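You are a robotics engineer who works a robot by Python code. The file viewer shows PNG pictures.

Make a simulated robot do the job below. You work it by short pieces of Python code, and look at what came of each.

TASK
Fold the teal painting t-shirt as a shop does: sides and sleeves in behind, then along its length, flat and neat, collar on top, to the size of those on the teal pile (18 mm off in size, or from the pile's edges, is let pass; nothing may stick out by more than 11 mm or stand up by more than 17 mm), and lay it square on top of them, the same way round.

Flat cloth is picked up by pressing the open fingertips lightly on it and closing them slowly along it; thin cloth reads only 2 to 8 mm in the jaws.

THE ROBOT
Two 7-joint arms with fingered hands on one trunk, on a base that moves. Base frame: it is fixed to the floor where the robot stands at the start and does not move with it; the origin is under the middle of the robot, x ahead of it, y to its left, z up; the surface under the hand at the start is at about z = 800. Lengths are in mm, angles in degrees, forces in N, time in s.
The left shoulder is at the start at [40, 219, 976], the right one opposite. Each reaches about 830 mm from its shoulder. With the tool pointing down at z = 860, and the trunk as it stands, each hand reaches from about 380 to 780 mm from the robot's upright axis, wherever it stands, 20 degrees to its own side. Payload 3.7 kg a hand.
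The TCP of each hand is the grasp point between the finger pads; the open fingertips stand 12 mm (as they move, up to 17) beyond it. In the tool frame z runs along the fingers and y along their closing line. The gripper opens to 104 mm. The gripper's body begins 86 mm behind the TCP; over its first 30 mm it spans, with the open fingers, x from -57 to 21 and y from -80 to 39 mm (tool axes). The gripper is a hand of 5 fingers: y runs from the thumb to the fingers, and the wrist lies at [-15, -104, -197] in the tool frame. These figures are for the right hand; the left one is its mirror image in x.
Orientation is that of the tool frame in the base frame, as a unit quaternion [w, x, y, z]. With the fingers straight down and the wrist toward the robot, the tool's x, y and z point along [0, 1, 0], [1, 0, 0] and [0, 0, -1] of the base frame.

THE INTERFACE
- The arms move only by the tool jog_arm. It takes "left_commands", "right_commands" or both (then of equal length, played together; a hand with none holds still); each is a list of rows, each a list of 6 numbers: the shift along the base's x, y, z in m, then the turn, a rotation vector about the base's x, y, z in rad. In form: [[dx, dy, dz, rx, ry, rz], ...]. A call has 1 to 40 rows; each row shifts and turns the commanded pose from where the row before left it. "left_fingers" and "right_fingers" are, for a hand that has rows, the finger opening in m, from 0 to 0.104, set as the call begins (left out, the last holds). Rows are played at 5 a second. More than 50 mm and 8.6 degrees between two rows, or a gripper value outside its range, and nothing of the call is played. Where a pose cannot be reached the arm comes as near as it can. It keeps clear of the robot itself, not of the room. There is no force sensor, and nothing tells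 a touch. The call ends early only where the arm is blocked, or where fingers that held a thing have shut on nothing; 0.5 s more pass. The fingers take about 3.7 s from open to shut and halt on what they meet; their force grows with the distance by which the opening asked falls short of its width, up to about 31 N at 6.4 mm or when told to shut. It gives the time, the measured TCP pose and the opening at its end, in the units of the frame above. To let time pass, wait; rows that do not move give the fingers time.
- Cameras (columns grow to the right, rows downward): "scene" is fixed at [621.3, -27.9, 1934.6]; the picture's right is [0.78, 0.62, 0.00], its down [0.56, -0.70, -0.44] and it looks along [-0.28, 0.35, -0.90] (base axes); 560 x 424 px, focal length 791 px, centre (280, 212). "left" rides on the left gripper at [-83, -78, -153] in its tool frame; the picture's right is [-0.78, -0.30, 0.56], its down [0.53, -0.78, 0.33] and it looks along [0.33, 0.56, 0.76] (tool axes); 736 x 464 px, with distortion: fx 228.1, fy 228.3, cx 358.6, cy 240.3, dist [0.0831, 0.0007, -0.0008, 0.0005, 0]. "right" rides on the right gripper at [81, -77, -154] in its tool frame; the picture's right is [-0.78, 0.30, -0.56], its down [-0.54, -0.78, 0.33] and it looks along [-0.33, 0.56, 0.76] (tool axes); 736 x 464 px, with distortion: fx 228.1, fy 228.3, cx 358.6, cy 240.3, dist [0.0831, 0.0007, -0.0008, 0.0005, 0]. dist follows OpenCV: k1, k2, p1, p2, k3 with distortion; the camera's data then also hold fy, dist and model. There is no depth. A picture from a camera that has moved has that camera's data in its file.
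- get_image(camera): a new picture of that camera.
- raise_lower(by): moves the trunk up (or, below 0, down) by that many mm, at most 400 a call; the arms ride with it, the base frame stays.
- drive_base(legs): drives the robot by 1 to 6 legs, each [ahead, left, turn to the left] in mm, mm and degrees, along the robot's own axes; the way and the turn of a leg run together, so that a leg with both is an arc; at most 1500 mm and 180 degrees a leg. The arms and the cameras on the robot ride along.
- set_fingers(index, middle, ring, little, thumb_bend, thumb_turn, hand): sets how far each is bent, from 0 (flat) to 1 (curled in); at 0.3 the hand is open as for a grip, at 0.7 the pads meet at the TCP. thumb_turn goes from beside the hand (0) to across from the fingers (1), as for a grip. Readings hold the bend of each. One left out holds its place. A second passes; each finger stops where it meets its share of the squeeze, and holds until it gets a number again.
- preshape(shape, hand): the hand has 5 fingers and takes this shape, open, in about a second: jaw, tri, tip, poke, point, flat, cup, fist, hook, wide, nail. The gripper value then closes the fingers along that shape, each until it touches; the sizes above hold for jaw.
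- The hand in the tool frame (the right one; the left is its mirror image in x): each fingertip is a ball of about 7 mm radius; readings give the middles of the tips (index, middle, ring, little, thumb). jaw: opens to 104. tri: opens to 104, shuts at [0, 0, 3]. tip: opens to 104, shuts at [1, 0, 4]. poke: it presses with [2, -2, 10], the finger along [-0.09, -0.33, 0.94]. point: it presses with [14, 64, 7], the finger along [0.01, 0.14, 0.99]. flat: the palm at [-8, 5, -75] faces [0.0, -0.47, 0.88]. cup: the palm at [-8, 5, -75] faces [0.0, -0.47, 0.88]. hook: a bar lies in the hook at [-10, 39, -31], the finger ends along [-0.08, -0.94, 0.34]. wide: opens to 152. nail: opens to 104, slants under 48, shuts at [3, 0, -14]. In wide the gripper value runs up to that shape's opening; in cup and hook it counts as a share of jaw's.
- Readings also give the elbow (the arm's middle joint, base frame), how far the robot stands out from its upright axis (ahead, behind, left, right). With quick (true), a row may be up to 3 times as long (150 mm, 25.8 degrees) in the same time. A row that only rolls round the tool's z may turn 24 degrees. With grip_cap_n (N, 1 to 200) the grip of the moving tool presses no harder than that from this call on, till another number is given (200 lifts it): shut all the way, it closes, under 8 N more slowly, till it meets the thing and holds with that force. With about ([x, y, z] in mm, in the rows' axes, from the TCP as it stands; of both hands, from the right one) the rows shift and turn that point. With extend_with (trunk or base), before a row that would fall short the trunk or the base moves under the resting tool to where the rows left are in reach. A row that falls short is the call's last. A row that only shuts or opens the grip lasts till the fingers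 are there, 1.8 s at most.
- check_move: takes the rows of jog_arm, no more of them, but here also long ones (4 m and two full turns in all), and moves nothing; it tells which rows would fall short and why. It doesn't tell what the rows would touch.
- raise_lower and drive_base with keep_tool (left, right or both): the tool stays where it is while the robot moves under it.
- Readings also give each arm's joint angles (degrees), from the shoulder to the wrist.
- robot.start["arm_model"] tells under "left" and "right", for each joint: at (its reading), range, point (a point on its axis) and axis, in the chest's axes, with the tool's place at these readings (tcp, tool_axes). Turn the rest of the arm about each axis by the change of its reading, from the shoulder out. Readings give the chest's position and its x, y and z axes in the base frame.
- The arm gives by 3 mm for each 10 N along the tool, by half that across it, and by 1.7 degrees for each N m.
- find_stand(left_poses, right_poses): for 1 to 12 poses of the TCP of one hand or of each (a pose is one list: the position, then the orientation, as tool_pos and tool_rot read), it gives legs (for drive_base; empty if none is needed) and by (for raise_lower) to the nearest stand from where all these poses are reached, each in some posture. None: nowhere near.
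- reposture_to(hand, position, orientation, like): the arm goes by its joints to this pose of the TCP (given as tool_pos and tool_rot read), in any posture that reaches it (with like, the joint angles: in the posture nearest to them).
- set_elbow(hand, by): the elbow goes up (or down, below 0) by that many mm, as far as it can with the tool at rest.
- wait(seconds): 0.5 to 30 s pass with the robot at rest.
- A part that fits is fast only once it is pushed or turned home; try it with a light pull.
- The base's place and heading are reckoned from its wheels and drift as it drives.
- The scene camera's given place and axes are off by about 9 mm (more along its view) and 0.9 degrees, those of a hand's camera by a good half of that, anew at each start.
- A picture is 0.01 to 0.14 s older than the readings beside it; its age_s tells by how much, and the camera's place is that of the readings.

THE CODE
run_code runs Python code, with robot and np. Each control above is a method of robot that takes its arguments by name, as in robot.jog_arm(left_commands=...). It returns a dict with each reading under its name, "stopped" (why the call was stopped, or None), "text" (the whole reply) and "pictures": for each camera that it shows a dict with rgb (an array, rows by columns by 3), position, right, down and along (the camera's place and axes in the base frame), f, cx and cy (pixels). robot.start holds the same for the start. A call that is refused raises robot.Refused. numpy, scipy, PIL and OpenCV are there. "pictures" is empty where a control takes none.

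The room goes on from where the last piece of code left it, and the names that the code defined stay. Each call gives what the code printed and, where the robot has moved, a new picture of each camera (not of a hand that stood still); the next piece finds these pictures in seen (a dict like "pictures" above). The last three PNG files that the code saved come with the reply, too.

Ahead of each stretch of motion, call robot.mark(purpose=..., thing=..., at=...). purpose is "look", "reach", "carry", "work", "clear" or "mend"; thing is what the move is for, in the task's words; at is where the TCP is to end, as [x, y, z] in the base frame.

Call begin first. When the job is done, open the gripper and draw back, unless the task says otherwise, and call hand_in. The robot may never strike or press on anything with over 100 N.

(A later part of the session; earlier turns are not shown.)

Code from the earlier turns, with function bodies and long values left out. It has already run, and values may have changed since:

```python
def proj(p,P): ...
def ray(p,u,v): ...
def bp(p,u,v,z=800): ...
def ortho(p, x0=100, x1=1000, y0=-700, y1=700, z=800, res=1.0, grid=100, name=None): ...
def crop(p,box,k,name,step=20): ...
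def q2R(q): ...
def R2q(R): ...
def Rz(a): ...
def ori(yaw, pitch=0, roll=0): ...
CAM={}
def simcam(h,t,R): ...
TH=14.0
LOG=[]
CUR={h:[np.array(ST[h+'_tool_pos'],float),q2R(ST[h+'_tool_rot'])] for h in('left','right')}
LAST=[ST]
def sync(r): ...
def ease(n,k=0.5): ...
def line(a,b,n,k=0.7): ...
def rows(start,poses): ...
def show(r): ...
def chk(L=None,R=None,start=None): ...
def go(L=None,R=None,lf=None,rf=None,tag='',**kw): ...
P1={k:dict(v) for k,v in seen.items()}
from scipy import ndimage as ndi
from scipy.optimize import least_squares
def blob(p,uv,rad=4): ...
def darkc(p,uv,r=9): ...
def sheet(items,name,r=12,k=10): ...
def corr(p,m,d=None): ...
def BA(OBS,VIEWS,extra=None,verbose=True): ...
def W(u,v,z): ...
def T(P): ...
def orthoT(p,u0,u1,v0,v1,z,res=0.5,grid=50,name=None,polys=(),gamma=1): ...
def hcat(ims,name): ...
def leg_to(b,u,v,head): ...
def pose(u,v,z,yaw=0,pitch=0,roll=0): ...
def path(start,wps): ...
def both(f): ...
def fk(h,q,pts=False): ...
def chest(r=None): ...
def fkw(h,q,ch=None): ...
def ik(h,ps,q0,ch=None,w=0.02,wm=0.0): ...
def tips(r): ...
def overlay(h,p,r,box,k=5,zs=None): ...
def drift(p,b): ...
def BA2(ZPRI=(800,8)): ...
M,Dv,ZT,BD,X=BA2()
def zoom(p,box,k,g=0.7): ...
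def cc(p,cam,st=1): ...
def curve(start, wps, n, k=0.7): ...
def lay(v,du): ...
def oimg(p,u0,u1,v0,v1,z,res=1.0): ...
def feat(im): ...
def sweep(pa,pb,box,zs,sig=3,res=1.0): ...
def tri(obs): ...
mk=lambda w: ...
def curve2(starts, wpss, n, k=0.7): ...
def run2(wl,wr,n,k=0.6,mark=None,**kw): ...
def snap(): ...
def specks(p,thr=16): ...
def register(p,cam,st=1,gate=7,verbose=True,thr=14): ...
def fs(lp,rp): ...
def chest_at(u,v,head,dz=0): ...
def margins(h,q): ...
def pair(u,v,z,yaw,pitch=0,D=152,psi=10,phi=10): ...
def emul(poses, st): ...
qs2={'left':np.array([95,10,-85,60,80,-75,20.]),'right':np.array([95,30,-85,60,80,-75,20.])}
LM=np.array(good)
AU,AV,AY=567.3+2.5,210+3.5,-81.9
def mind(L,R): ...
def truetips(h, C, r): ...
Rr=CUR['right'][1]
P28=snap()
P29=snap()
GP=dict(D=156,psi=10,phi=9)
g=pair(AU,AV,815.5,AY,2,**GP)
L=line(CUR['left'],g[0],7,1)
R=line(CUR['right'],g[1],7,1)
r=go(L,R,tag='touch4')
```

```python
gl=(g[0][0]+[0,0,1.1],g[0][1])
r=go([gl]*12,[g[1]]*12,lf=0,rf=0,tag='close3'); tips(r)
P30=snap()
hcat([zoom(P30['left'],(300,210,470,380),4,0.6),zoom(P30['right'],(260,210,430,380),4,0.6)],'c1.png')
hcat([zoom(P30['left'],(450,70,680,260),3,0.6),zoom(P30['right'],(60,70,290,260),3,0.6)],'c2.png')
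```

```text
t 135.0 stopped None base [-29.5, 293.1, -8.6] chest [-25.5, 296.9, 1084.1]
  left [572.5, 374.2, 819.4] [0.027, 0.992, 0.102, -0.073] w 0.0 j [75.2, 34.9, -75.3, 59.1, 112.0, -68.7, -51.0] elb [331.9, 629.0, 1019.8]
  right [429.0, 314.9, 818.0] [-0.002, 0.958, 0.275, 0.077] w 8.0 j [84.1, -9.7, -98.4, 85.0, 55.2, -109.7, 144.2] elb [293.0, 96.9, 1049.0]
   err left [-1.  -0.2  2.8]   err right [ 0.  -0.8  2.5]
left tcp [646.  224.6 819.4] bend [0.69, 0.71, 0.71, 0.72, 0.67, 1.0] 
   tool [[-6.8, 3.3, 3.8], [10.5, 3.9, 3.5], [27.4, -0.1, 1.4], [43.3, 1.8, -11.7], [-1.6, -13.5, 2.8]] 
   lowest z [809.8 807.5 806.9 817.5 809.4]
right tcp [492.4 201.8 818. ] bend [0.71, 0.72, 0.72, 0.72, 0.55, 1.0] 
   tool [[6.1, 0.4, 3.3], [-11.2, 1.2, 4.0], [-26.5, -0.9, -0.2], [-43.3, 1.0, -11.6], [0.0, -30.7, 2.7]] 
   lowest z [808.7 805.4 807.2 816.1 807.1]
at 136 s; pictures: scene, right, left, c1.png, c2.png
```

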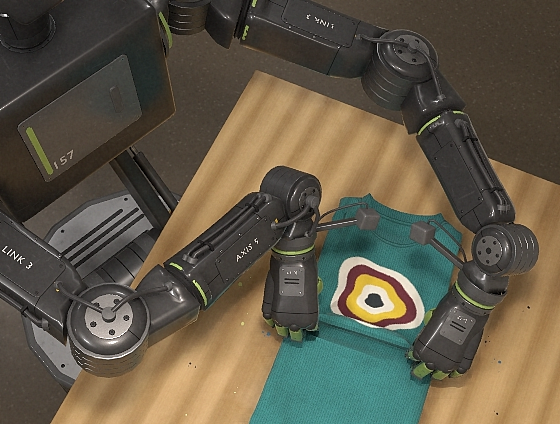

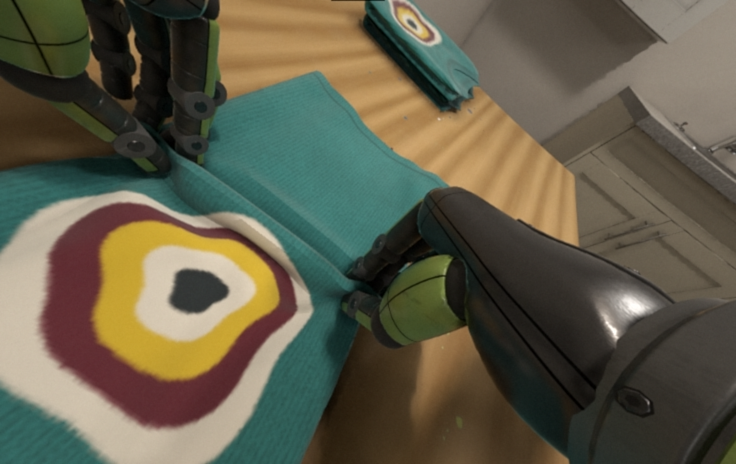

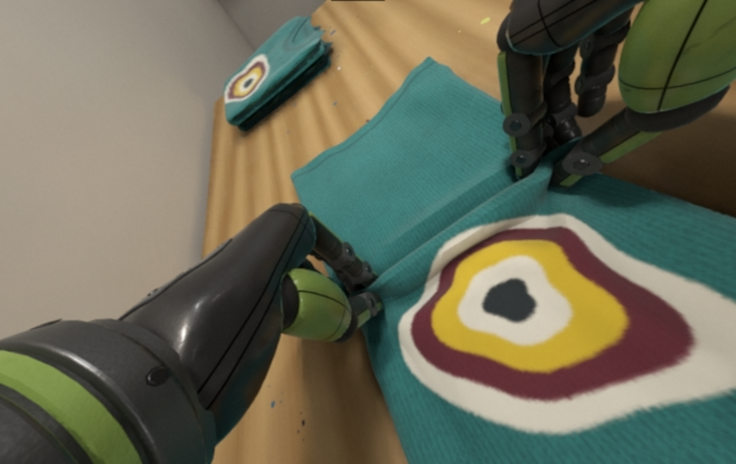

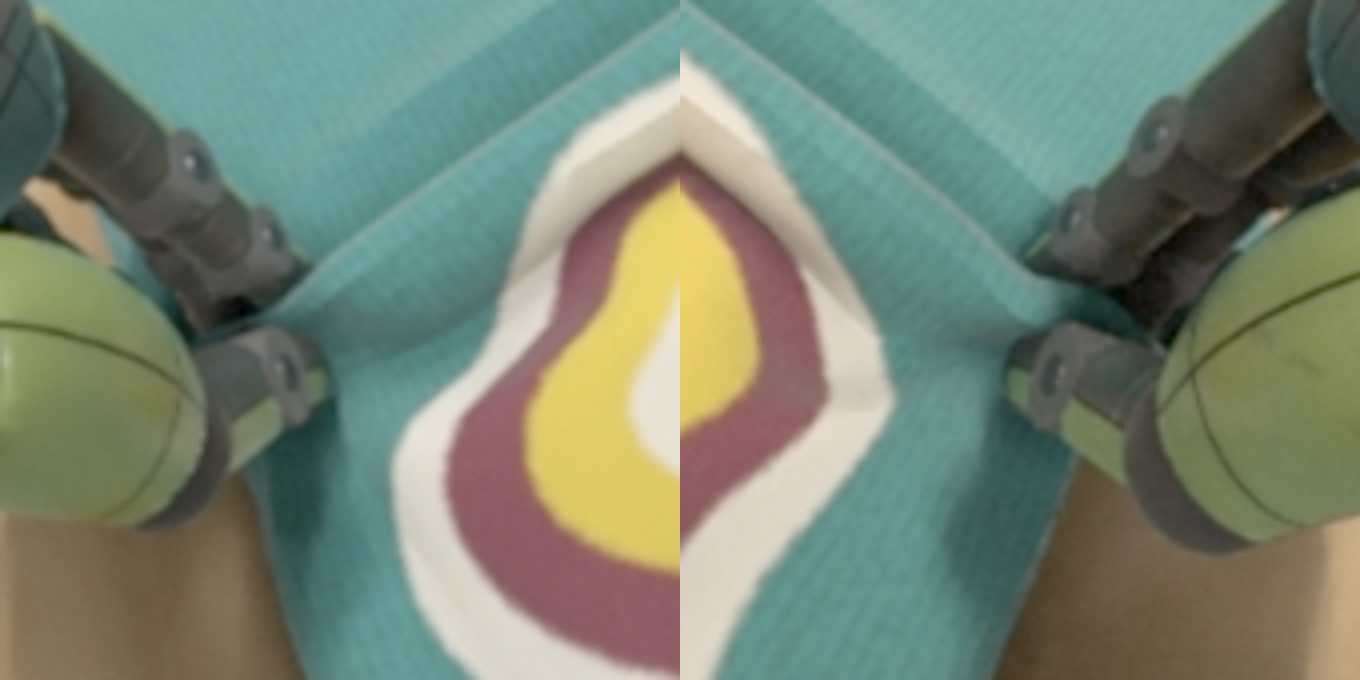

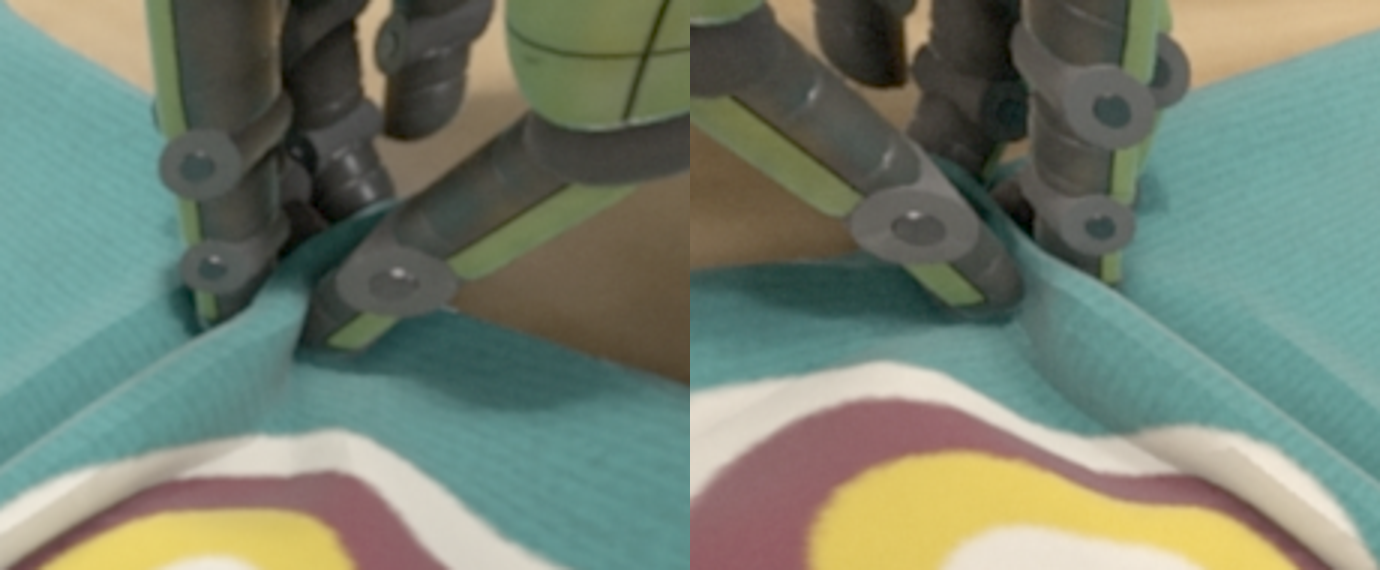

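```python
robot.mark(purpose="work",thing="teal painting t-shirt, lift at mid-length to fold it along its length",at=(g[1][0]+[0,0,270]).round().tolist())
up=lambda p,d:(p[0]+[0,0,d],p[1])
L=[up(g[0],d) for d in(2.8,3.4,3.8,4.2,6,10)]; R=[up(g[1],d) for d in(1.4,2,2.4,2.8,5,10)]
r=go(L,R,tag='close3b'); tips(r)
P31=snap()
hcat([zoom(P31['left'],(450,70,680,260),3,0.6),zoom(P31['right'],(60,70,290,260),3,0.6)],'c2.png')
```

```text
t 137.8 stopped None base [-29.5, 293.1, -8.7] chest [-24.1, 297.3, 1083.8]
  left [573.2, 374.3, 825.0] [0.027, 0.992, 0.102, -0.074] w 0.0 j [75.7, 35.2, -75.2, 59.7, 111.8, -69.1, -50.1] elb [333.1, 630.0, 1021.9]
  right [428.4, 315.5, 824.9] [-0.003, 0.958, 0.275, 0.076] w 0.0 j [84.7, -9.6, -97.6, 85.6, 55.8, -110.5, 144.1] elb [294.1, 97.1, 1053.0]
   err left [-0.3 -0.1 -0.5]   err right [-0.6 -0.2 -0.6]
left tcp [646.7 224.5 825. ] bend [0.69, 0.71, 0.71, 0.72, 0.67, 1.0] 
   tool [[-6.8, 3.3, 3.8], [8.5, 3.4, 2.1], [27.4, -0.1, 1.4], [43.3, 1.8, -11.7], [-1.6, -13.5, 2.8]] 
   lowest z [815.4 814.8 812.4 823.  815. ]
right tcp [492.  202.5 824.9] bend [0.71, 0.72, 0.72, 0.72, 0.61, 1.0] 
   tool [[6.3, 0.1, 2.6], [-10.8, -1.3, 3.3], [-26.5, -0.9, -0.2], [-43.3, 1.0, -11.6], [1.8, -18.0, 1.6]] 
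   lowest z [816.3 813.  814.2 823.  815.9]
at 138 s; pictures: scene, right, left, c2.png
```

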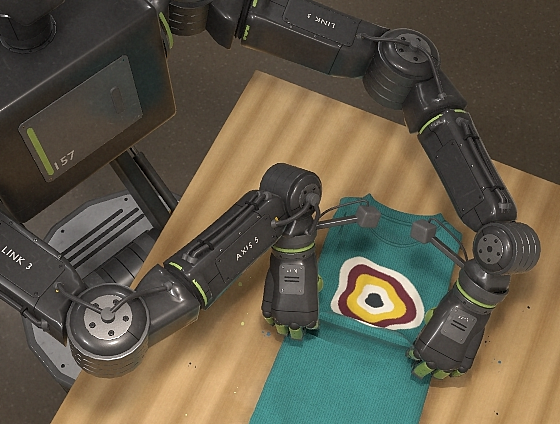

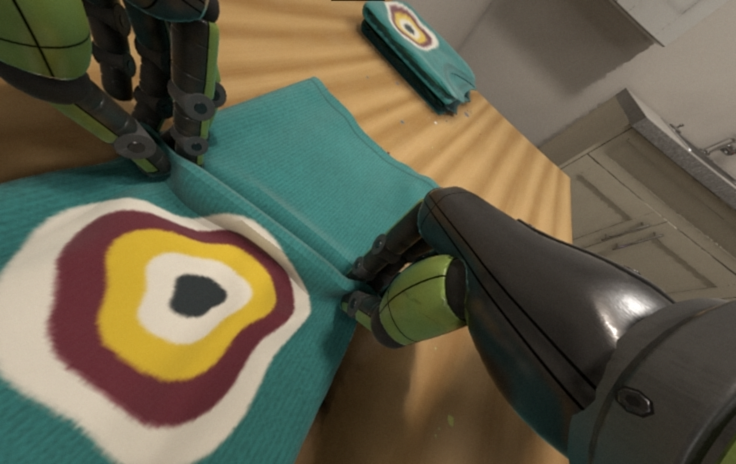

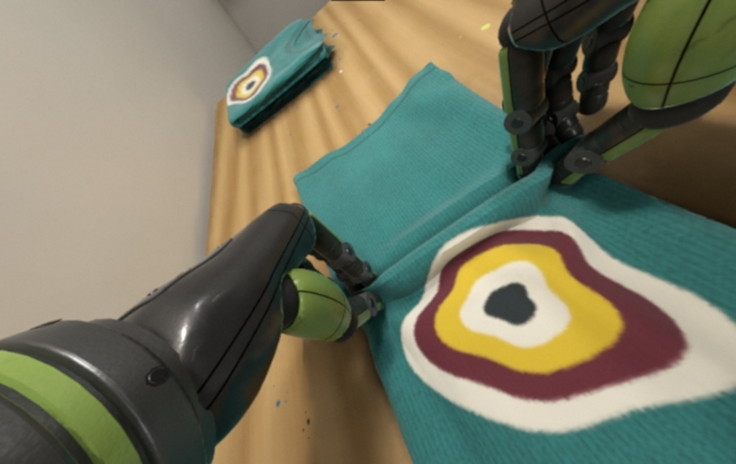

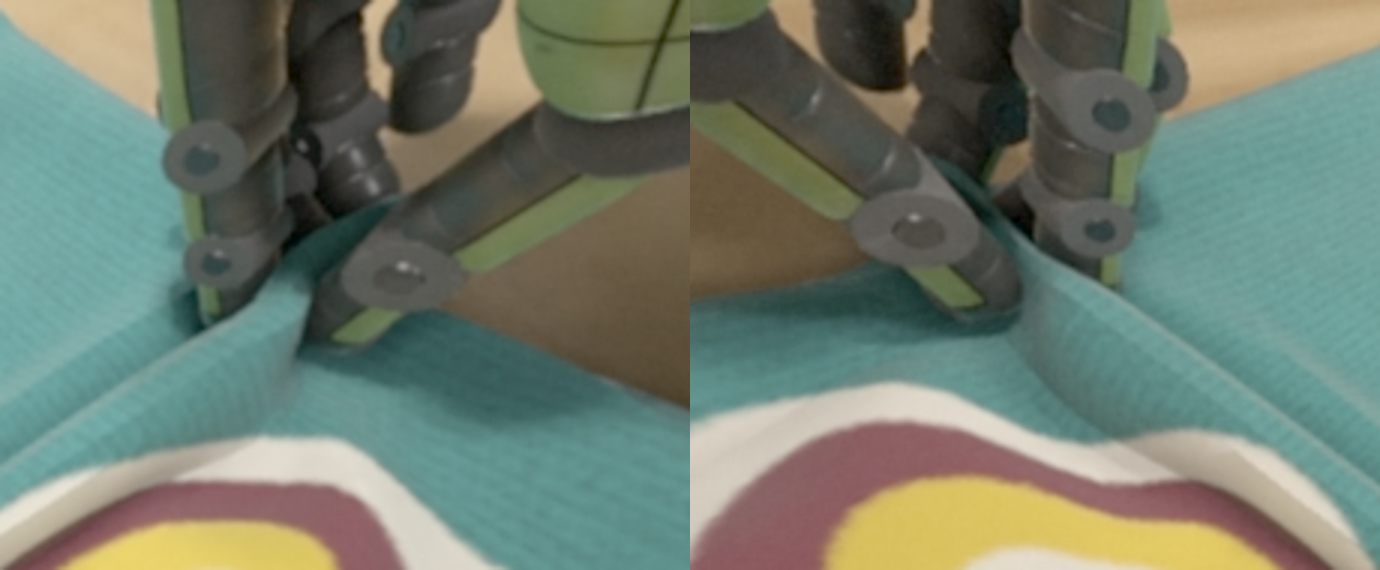

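```python
def pr(u,v,z,yaw,pitch=2): return pair(u,v,z,yaw,pitch,**GP)
def runp(wps,n,k=0.6,mark=None,**kw):
    ps_=[pr(*w) for w in wps]
    return run2([p[0] for p in ps_],[p[1] for p in ps_],n,k,mark,**kw)
r=runp([(AU,AV,950,AY),(AU-10,AV,1090,AY+4)],16,0.7,mark=("work","teal painting t-shirt, lift at mid-length to fold it along its length"),tag='lift3')
```

```text
t 141.4 stopped None base [-29.5, 293.1, -8.7] chest [-24.6, 297.2, 1082.0]
  left [561.6, 376.5, 1090.0] [0.03, 0.988, 0.134, -0.072] w 0.0 j [103.1, 32.3, -72.2, 54.4, 115.7, -89.9, -32.7] elb [337.1, 615.9, 1152.2]
  right [421.1, 308.0, 1089.2] [-0.006, 0.948, 0.31, 0.08] w 0.0 j [126.0, -6.3, -91.8, 80.8, 90.2, -109.2, 128.1] elb [237.0, 87.8, 1265.9]
   err left [ 0.  -0.4  0. ]   err right [-0.4 -0.3 -0.8]
left tcp [ 636.   229.5 1090. ] bend [0.69, 0.71, 0.71, 0.72, 0.67, 1.0] 
   tool [[-6.8, 3.3, 3.8], [8.5, 3.4, 2.1], [27.4, -0.1, 1.4], [43.3, 1.8, -11.7], [-1.6, -13.5, 2.8]] 
   lowest z [1080.4 1079.8 1077.5 1088.1 1079.9]
right tcp [ 483.1  197.  1089.2] bend [0.71, 0.72, 0.72, 0.72, 0.61, 1.0] 
   tool [[6.3, 0.1, 2.6], [-10.0, -2.0, 3.5], [-26.5, -0.9, -0.2], [-43.3, 1.0, -11.6], [1.8, -18.0, 1.6]] 
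   lowest z [1080.6 1077.1 1078.3 1087.  1080.2]
at 142 s; pictures: scene, right, left
```

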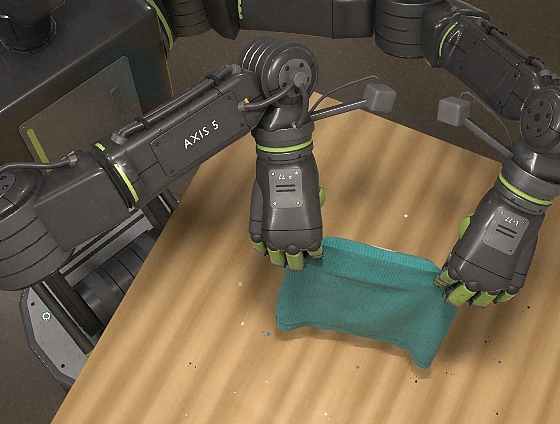

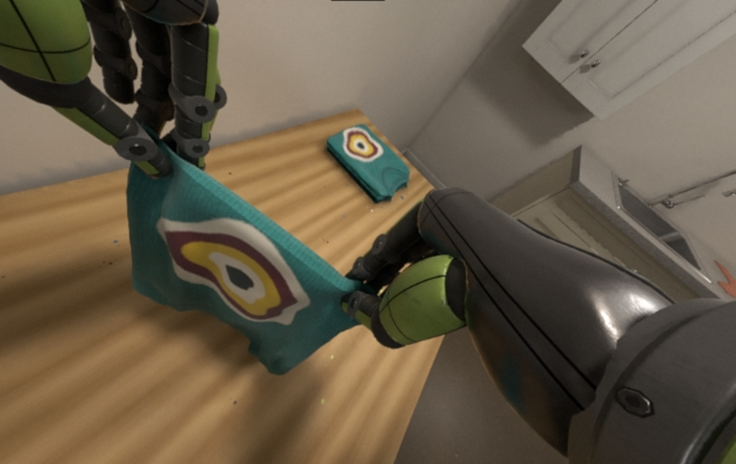

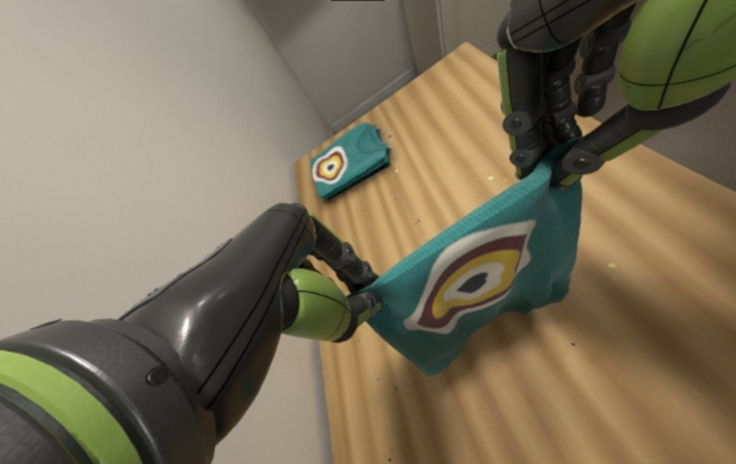

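```python
P32={k:dict(v) for k,v in seen.items()}
crop(P32['scene'],(250,215,480,400),6,'c1.png')
hcat([zoom(P32['left'],(350,130,620,400),2.7,0.6),zoom(P32['right'],(110,130,380,400),2.7,0.6)],'c2.png')
CL4,CR4=register(P32['left'],'left',gate=8),register(P32['right'],'right',gate=8)
```

```text
left 7 d(uvz) [-3.8 -1.5 -1.4] rot [0.16 0.06 0.37] rms 0.2
right 7 d(uvz) [ 2.1 -0.1  1.5] rot [-0.01 -0.21  0.15] rms 0.17
at 142 s; pictures: c1.png, c2.png
```

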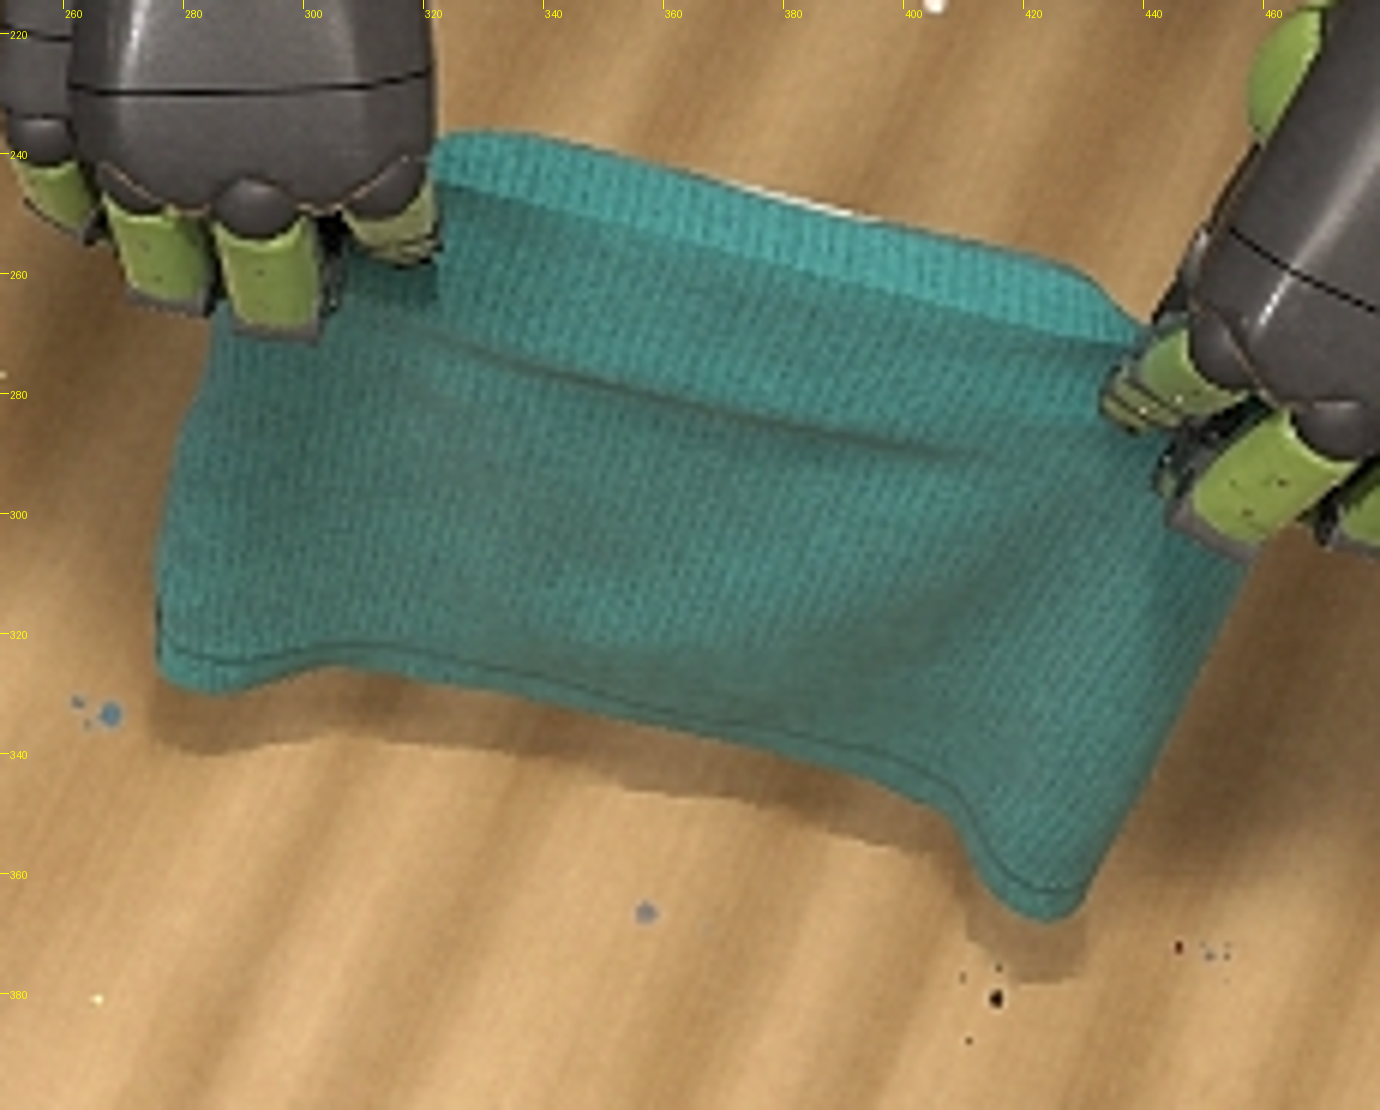

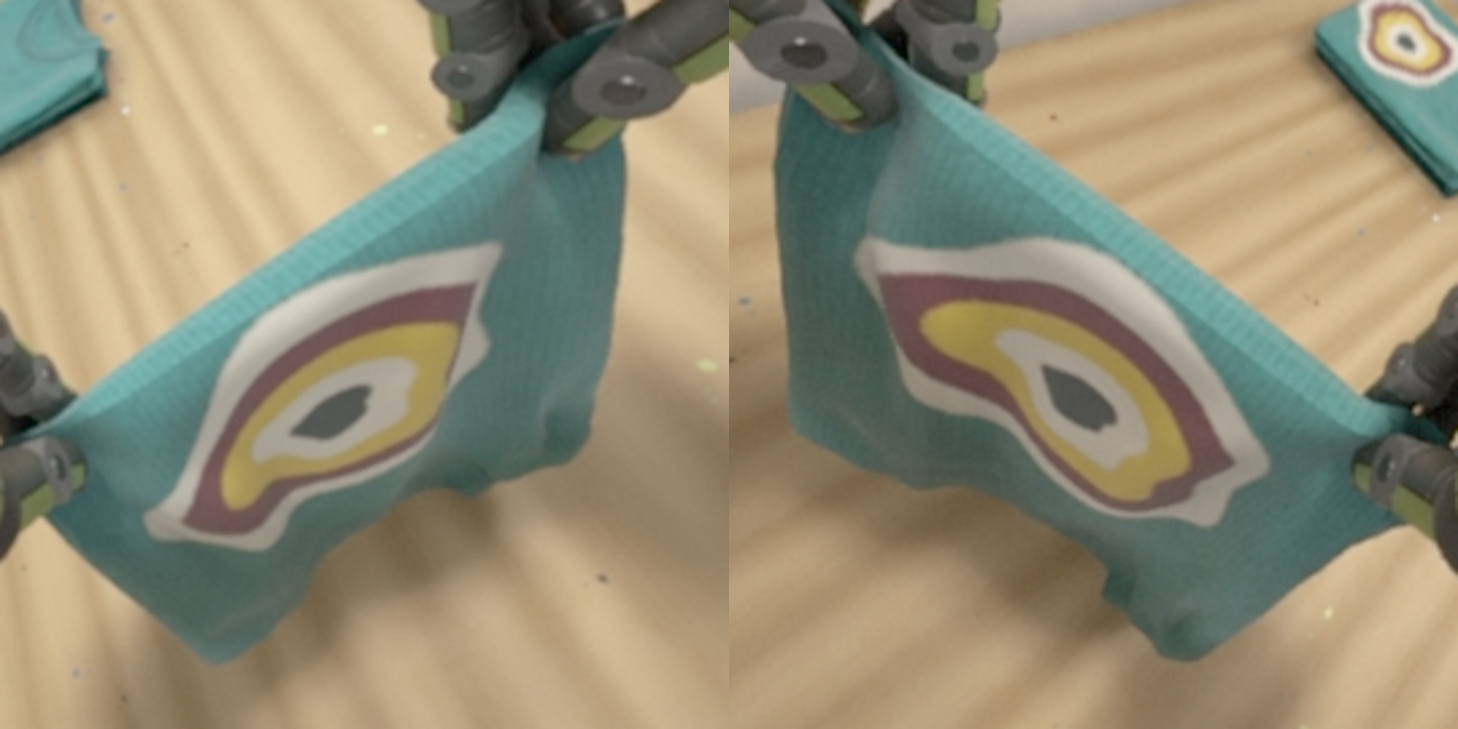

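```python
st2=(135,-135,-9,107)
ch=chest_at(*st2)
for h,i in(('left',0),('right',1)):
    q=qs2[h]; s=''
    for u,z,pi in [(450,1085,0),(600,1000,0),(775,865,-15),(810,868,-5)]:
        q,e=ik(h,pr(u,-298,z,0,pi)[i],q,ch,wm=3); s+=f' {q.round().astype(int).tolist()} e{e:.0f} m{margins(h,q).min():.0f}'
    print('  ',h,s)
leg=leg_to(LAST[0]['robot x, y, heading'],st2[0],st2[1],TH+st2[2]); print(leg)
robot.mark(purpose="carry",thing="teal painting t-shirt to the teal pile",at=W(580,-130,1090).round().tolist())
r=robot.drive_base(legs=[leg]); LOG.append(('drive4',r)); LAST[0]=r; sync(r); show(r); tips(r); print(T(np.r_[r['robot x, y, heading'][:2],0]))
```

```text
left  [132, 19, -85, 121, 95, -86, 107] e0 m23 [113, 23, -95, 108, 74, -77, 91] e0 m36 [87, 9, -85, 49, 78, -68, 45] e0 m32 [85, 9, -81, 49, 66, -63, 46] e0 m32
   right  [115, 68, -71, 129, 103, -84, 51] e0 m15 [98, 54, -80, 109, 84, -70, 41] e0 m35 [85, 14, -74, 32, 86, -72, 2] e0 m30 [83, 14, -69, 33, 80, -63, 0] e0 m31
[206.1760547461581, -385.90967440174535, 13.7]
t 146.2 stopped None base [167.4, -99.1, 4.6] chest [170.7, -99.7, 1082.2]
  left [720.5, 118.1, 1089.4] [0.037, 0.964, 0.256, -0.068] w 0.0 j [103.1, 32.7, -72.4, 55.2, 115.4, -89.6, -31.9] elb [444.2, 298.0, 1150.9]
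  right [601.0, 17.8, 1089.4] [-0.015, 0.904, 0.421, 0.078] w 0.0 j [126.0, -6.5, -91.8, 80.6, 90.2, -109.3, 128.1] elb [475.0, -240.0, 1265.9]
left tcp [ 727.7  -59.7 1089.4] bend [0.69, 0.71, 0.71, 0.72, 0.67, 1.0] 
   tool [[-6.8, 3.3, 3.8], [8.5, 3.4, 2.1], [27.4, -0.1, 1.4], [43.3, 1.8, -11.7], [-1.6, -13.5, 2.8]] 
   lowest z [1079.8 1079.2 1076.9 1087.5 1079.4]
right tcp [ 587.5 -128.1 1089.4] bend [0.71, 0.72, 0.72, 0.72, 0.61, 1.0] 
   tool [[6.3, 0.1, 2.6], [-10.0, -2.0, 3.5], [-26.5, -0.9, -0.2], [-43.3, 1.0, -11.6], [1.8, -18.0, 1.6]] 
   lowest z [1080.8 1077.3 1078.5 1087.2 1080.4]
[ 138.45304472 -136.6540318     0.        ]
at 147 s; pictures: scene, right, left
```

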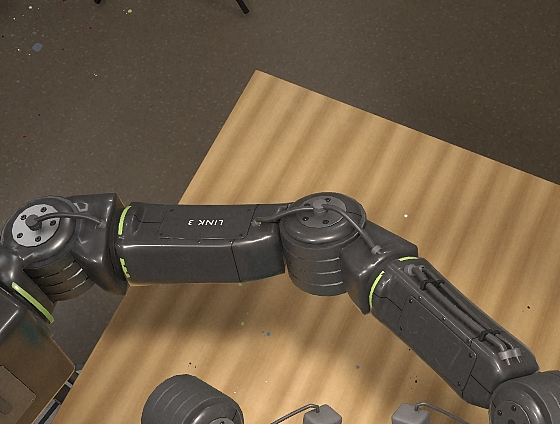

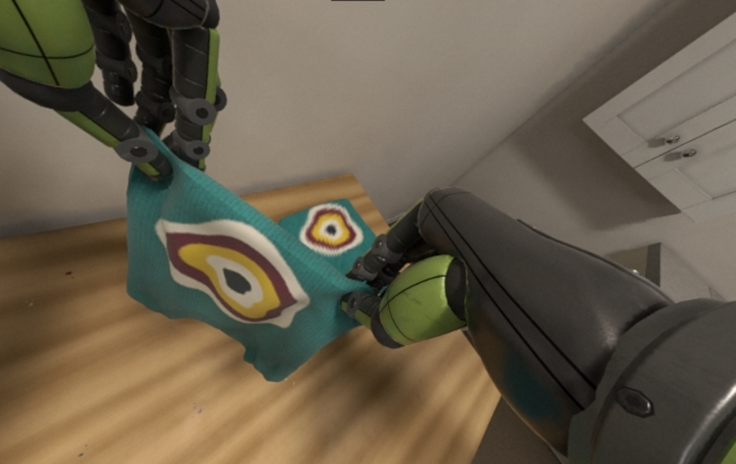

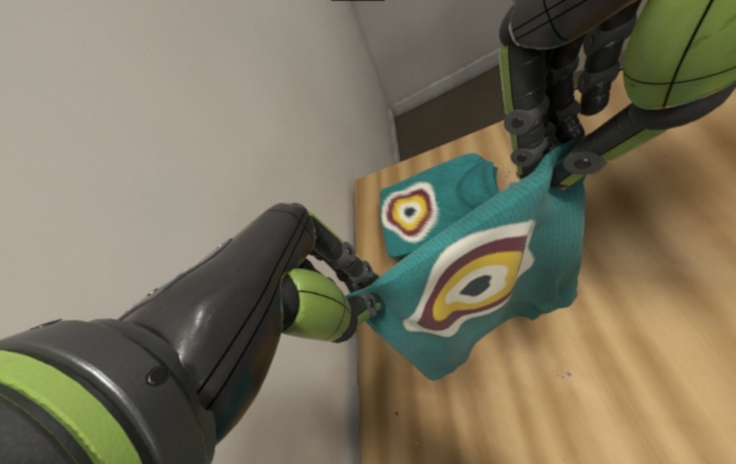

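```python
P33={k:dict(v) for k,v in seen.items()}
CL5,CR5=register(P33['left'],'left',gate=12,thr=12),register(P33['right'],'right',gate=12,thr=12)
r=runp([(585,-140,1097,-45),(495,-225,1095,-18),(452,-297,1068,1)],20,0.7,mark=("carry","teal painting t-shirt to the teal pile"),tag='swing')
```

```text
left 0 d(uvz) [0. 0. 0.] rot [0. 0. 0.] rms None
right 1 d(uvz) [ 1.9  4.7 -0.1] rot [ 0.07 -0.02 -0.02] rms 0.08
t 153.4 stopped None base [167.4, -99.1, 4.6] chest [169.2, -102.5, 1083.0]
  left [489.6, -103.8, 1067.7] [0.065, 0.675, 0.734, -0.036] w 0.0 j [128.3, 18.1, -83.1, 125.3, 91.0, -89.6, 112.4] elb [422.1, 220.1, 1276.0]
  right [530.4, -254.3, 1068.0] [-0.055, 0.534, 0.842, 0.056] w 0.0 j [118.6, 70.2, -78.7, 132.7, 100.5, -77.9, 50.6] elb [360.0, -598.1, 1147.0]
   err left [-0.6 -0.3 -0.3]   err right [-0.2 -0.1  0. ]
left tcp [ 449.9 -219.2 1067.7] bend [0.7, 0.7, 0.71, 0.72, 0.67, 1.0] 
   tool [[-6.8, 3.3, 3.8], [8.5, 6.5, 4.0], [28.6, 0.3, 1.1], [43.3, 1.8, -11.7], [2.3, -11.8, 2.8]] 
   lowest z [1058.  1055.7 1055.5 1066.1 1057.2]
right tcp [ 453.1 -375.1 1068. ] bend [0.71, 0.72, 0.72, 0.72, 0.62, 0.99] 
   tool [[5.6, 1.1, 4.0], [-10.0, -2.0, 3.5], [-26.5, -0.9, -0.2], [-43.3, 1.0, -11.6], [4.0, -16.1, 1.9]] 
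   lowest z [1057.9 1055.9 1057.1 1065.9 1059.2]
at 154 s; pictures: scene, right, left
```

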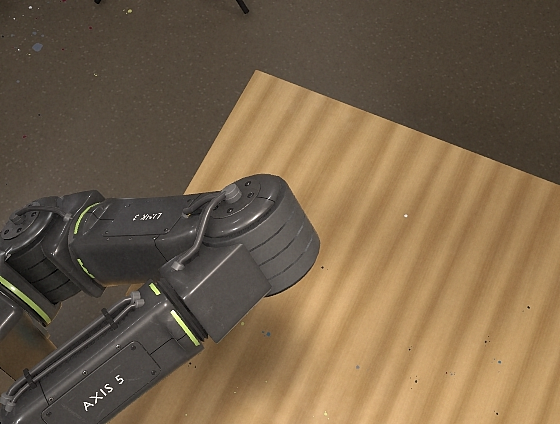

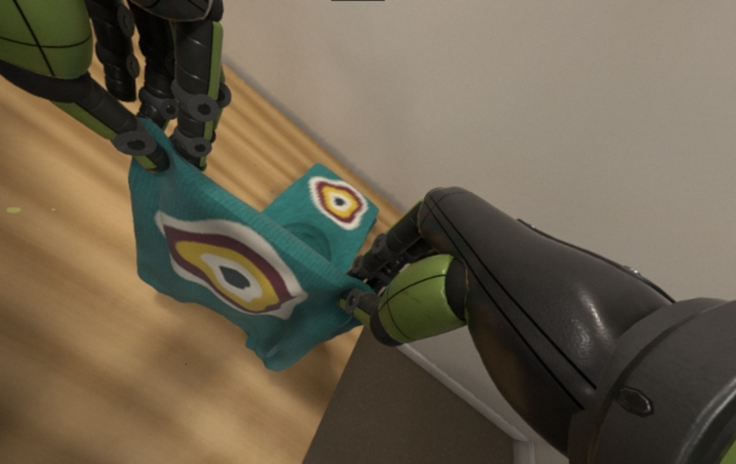

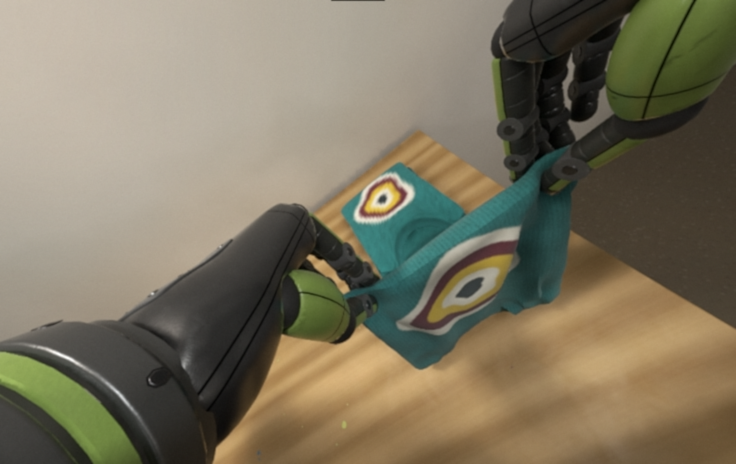

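```python
P34={k:dict(v) for k,v in seen.items()}; r34=r
REF=drift(corr(P1['right'],M['right'],Dv['r1']),BD[0])
def pilereg(p,cam,d0=None,box=(640,800,-410,-190),z=834,init=None,verbose=True,mask=None):
    # fit the camera's offset (u,v,yaw) so that the pile's top matches the first, steep view of it
    p0=init or cc(p,cam); A=feat(oimg(REF,*box,z,1.0)); A=ndi.gaussian_filter(A,(2,2,0)); 
    m=np.ones(A.shape[:2],bool) if mask is None else mask
    def cam_(x): return corr(p0,np.zeros(6),np.r_[W(x[0],x[1],0),0,0,x[2]])
    def f(x):
        B=ndi.gaussian_filter(feat(oimg(cam_(x),*box,z,1.0)),(2,2,0)); return ((B-B[m].mean(0))-(A-A[m].mean(0)))[m][::3].ravel().tolist()+[x[2]*2]
    so=least_squares(f,np.zeros(3) if d0 is None else d0,diff_step=None,x_scale=[1,1,.1],jac=lambda x:np.stack([(np.array(f(x+e))-np.array(f(x-e)))/(2*e.sum()) for e in np.diag([.7,.7,.1])],1),loss='soft_l1',f_scale=0.2)
    if verbose: print(cam,so.x.round(2),so.cost)
    return cam_(so.x)
bx=(655,785,-375,-208)
CL6=pilereg(P34['left'],'left',box=bx); CR6=pilereg(P34['right'],'right',box=bx)
hcat([orthoT(c,500,830,-430,-160,833,0.55,25) for c in(REF,CL6,CR6)],'c1.png')
hcat([zoom(P34['left'],(330,100,640,380),2.4,0.6),zoom(P34['right'],(90,100,400,380),2.4,0.6)],'c2.png')
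CL6['_raw']=P34['left']; CR6['_raw']=P34['right']
for h,C in(('left',CL6),('right',CR6)): print(h,T(truetips(h,C,r))[[0,1,2,5]].round(1).tolist())
```

```text
left [-6.03 -2.16  0.22] 33.41953714763892
right [-1.49  9.93 -0.17] 26.014448903694316
left [[441.5, -223.1, 1067.7], [443.7, -230.8, 1065.0], [449.3, -216.4, 1062.7], [430.3, -219.5, 1064.2]]
right [[448.9, -367.6, 1068.0], [449.0, -361.3, 1065.0], [448.9, -377.1, 1063.0], [432.4, -366.4, 1066.2]]
at 154 s; pictures: c1.png, c2.png
```

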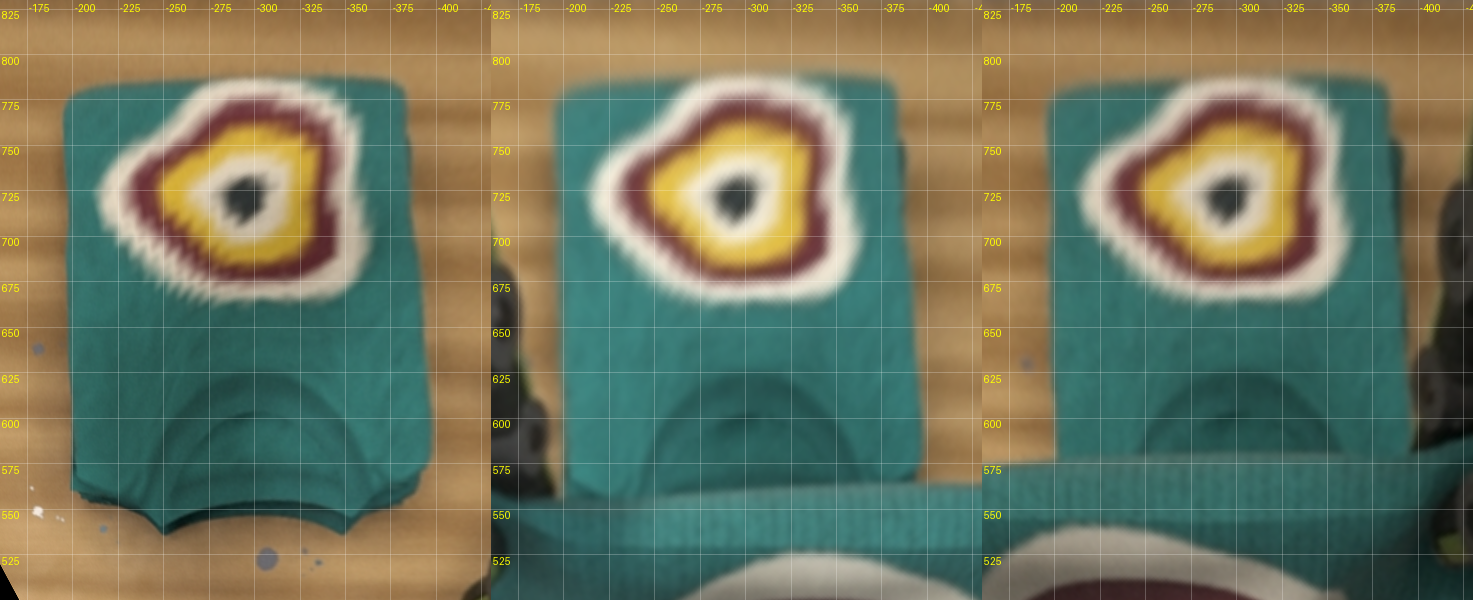

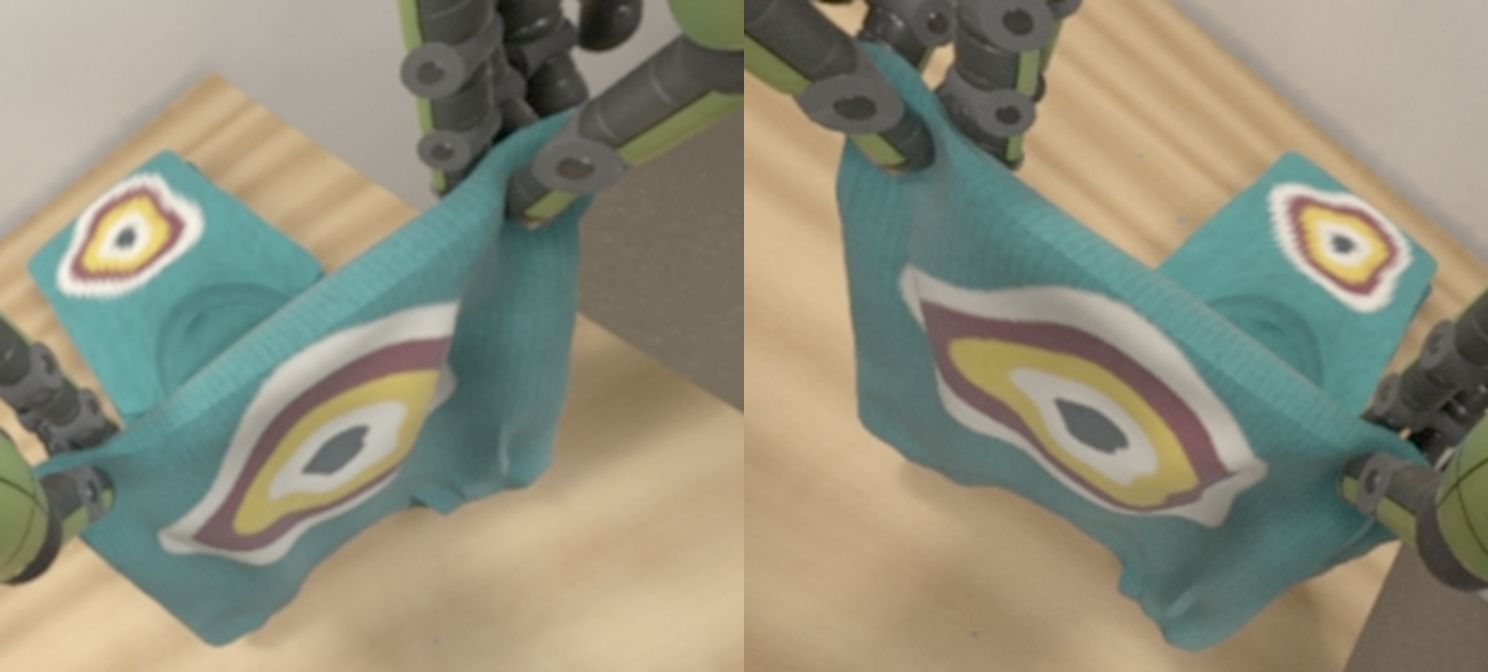

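```python
GP=dict(D=158,psi=10,phi=9)
r=runp([(468,-298,1038,1,1),(520,-298,1006,1,-2),(600,-298,958,1,-6),(690,-298,912,1,-11),(745,-298,888,1,-14)],24,0.6,mark=("carry","teal painting t-shirt, lay it on the teal pile"),tag='lay3a')
```

```text
t 158.9 stopped None base [167.5, -99.1, 4.6] chest [171.9, -101.7, 1082.7]
  left [773.7, -33.3, 887.7] [-0.01, 0.661, 0.734, -0.155] w 0.0 j [96.3, 15.4, -98.0, 66.8, 84.8, -64.8, 58.7] elb [493.1, 212.1, 1115.0]
  right [815.2, -184.8, 887.3] [-0.15, 0.538, 0.828, -0.048] w 0.0 j [91.7, 24.7, -90.2, 54.1, 97.1, -66.7, 12.7] elb [532.0, -406.0, 1092.1]
   err left [-0.8 -0.7 -0.3]   err right [-0.2  0.4 -0.7]
left tcp [ 742.7 -219.5  887.7] bend [0.7, 0.7, 0.71, 0.72, 0.67, 1.0] 
   tool [[-6.8, 3.3, 3.8], [8.5, 6.5, 4.0], [28.6, 0.3, 1.1], [43.3, 1.8, -11.7], [2.3, -11.8, 2.8]] 
   lowest z [877.6 873.7 874.1 883.2 880.4]
right tcp [ 746.3 -376.5  887.3] bend [0.71, 0.72, 0.72, 0.72, 0.62, 0.99] 
   tool [[5.6, 1.1, 4.0], [-10.0, -2.0, 3.5], [-26.5, -0.9, -0.2], [-43.3, 1.0, -11.6], [4.0, -16.1, 1.9]] 
   lowest z [877.3 875.5 875.5 882.6 883.2]
at 159 s; pictures: scene, right, left
```

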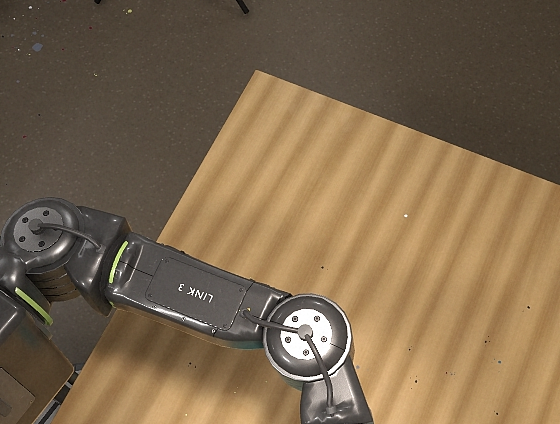

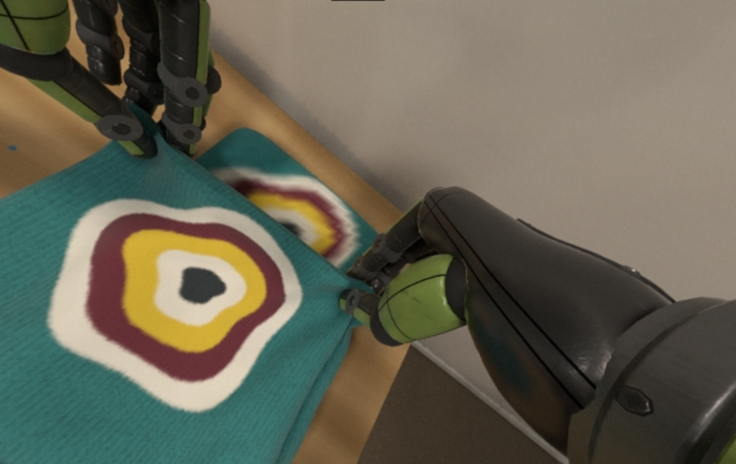

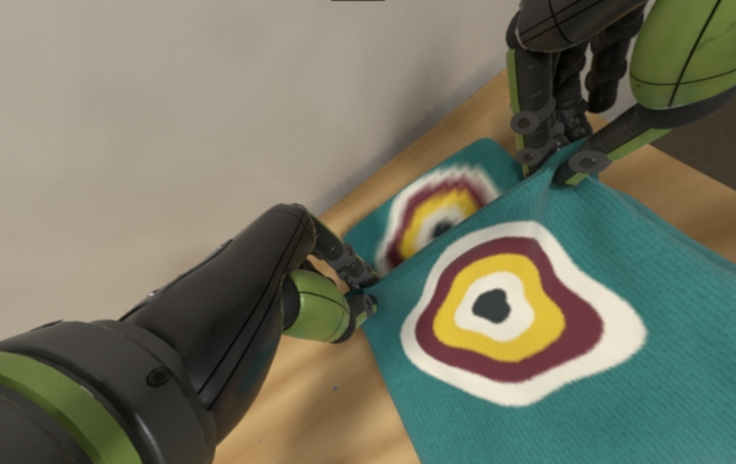

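```python
P35={k:dict(v) for k,v in seen.items()}; r35=r
l0=corr(cc(P35['left'],'left'),np.zeros(6),np.r_[W(-4,0,0),0,0,0]); r0_=corr(cc(P35['right'],'right'),np.zeros(6),np.r_[W(-2,4,0),0,0,0])
hcat([orthoT(c,600,860,-470,-130,833,0.68,25) for c in(REF,l0,r0_)],'c1.png')
for nm,p in(('l',l0),('r',r0_)):
    for uv,s in specks(p,9): print(nm,uv.round(1),T(bp(p,*uv,ZT)).round(1),round(s))
print(T(LM)[T(LM)[:,1]<-50].round(1))
print('table far right corner',T(bp(REF,371,177,ZT)))
```

```text
l [453.1 193.2] [ 782.9 -348.8  802.2] 26
l [403.5 220.8] [ 791.2 -285.6  802.2] 15
l [401.7 224.6] [ 788.5 -281.2  802.2] 11
l [334.8 388.2] [ 679.8 -111.8  802.2] 37
l [259.5 440.5] [680.7  -4.2 802.2] 18
r [325.6 222.6] [ 794.1 -322.2  802.2] 16
[[ 680.1 -106.9  802.2]
 [ 588.3  -85.7  802.2]
 [ 651.8 -172.1  802.2]
 [ 553.7 -171.9  802.2]
 [ 542.6 -211.6  802.2]
 [ 525.6  -95.8  802.2]
 [ 513.4 -103.3  802.2]]
table far right corner [ 871.55472124 -480.56590847  802.17097339]
at 159 s; pictures: c1.png
```

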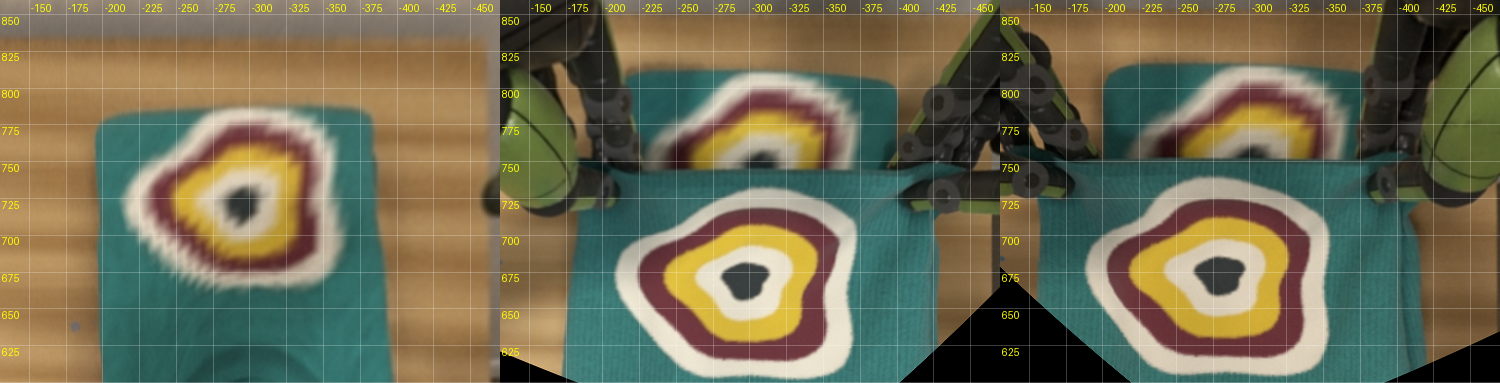

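```python
print('r B',T(bp(r0_,*blob(P35['right'],(12,148),3)[0],ZT)))
a=orthoT(REF,560,900,-520,-40,ZT,0.7,25); b=orthoT(l0,560,900,-520,-40,ZT,0.7,25); c=orthoT(r0_,560,900,-520,-40,ZT,0.7,25)
hcat([a,b],'c1.png'); hcat([c,zoom(P35['right'],(230,300,430,464),3,0.6)],'c2.png')
hcat([zoom(P35['left'],(300,100,640,300),2.2,0.6),zoom(P35['right'],(100,90,440,290),2.2,0.6)],'c3.png')
```

```text
r B [ 682.74752275 -102.99417694  802.17097339]
at 159 s; pictures: c1.png, c2.png, c3.png
```

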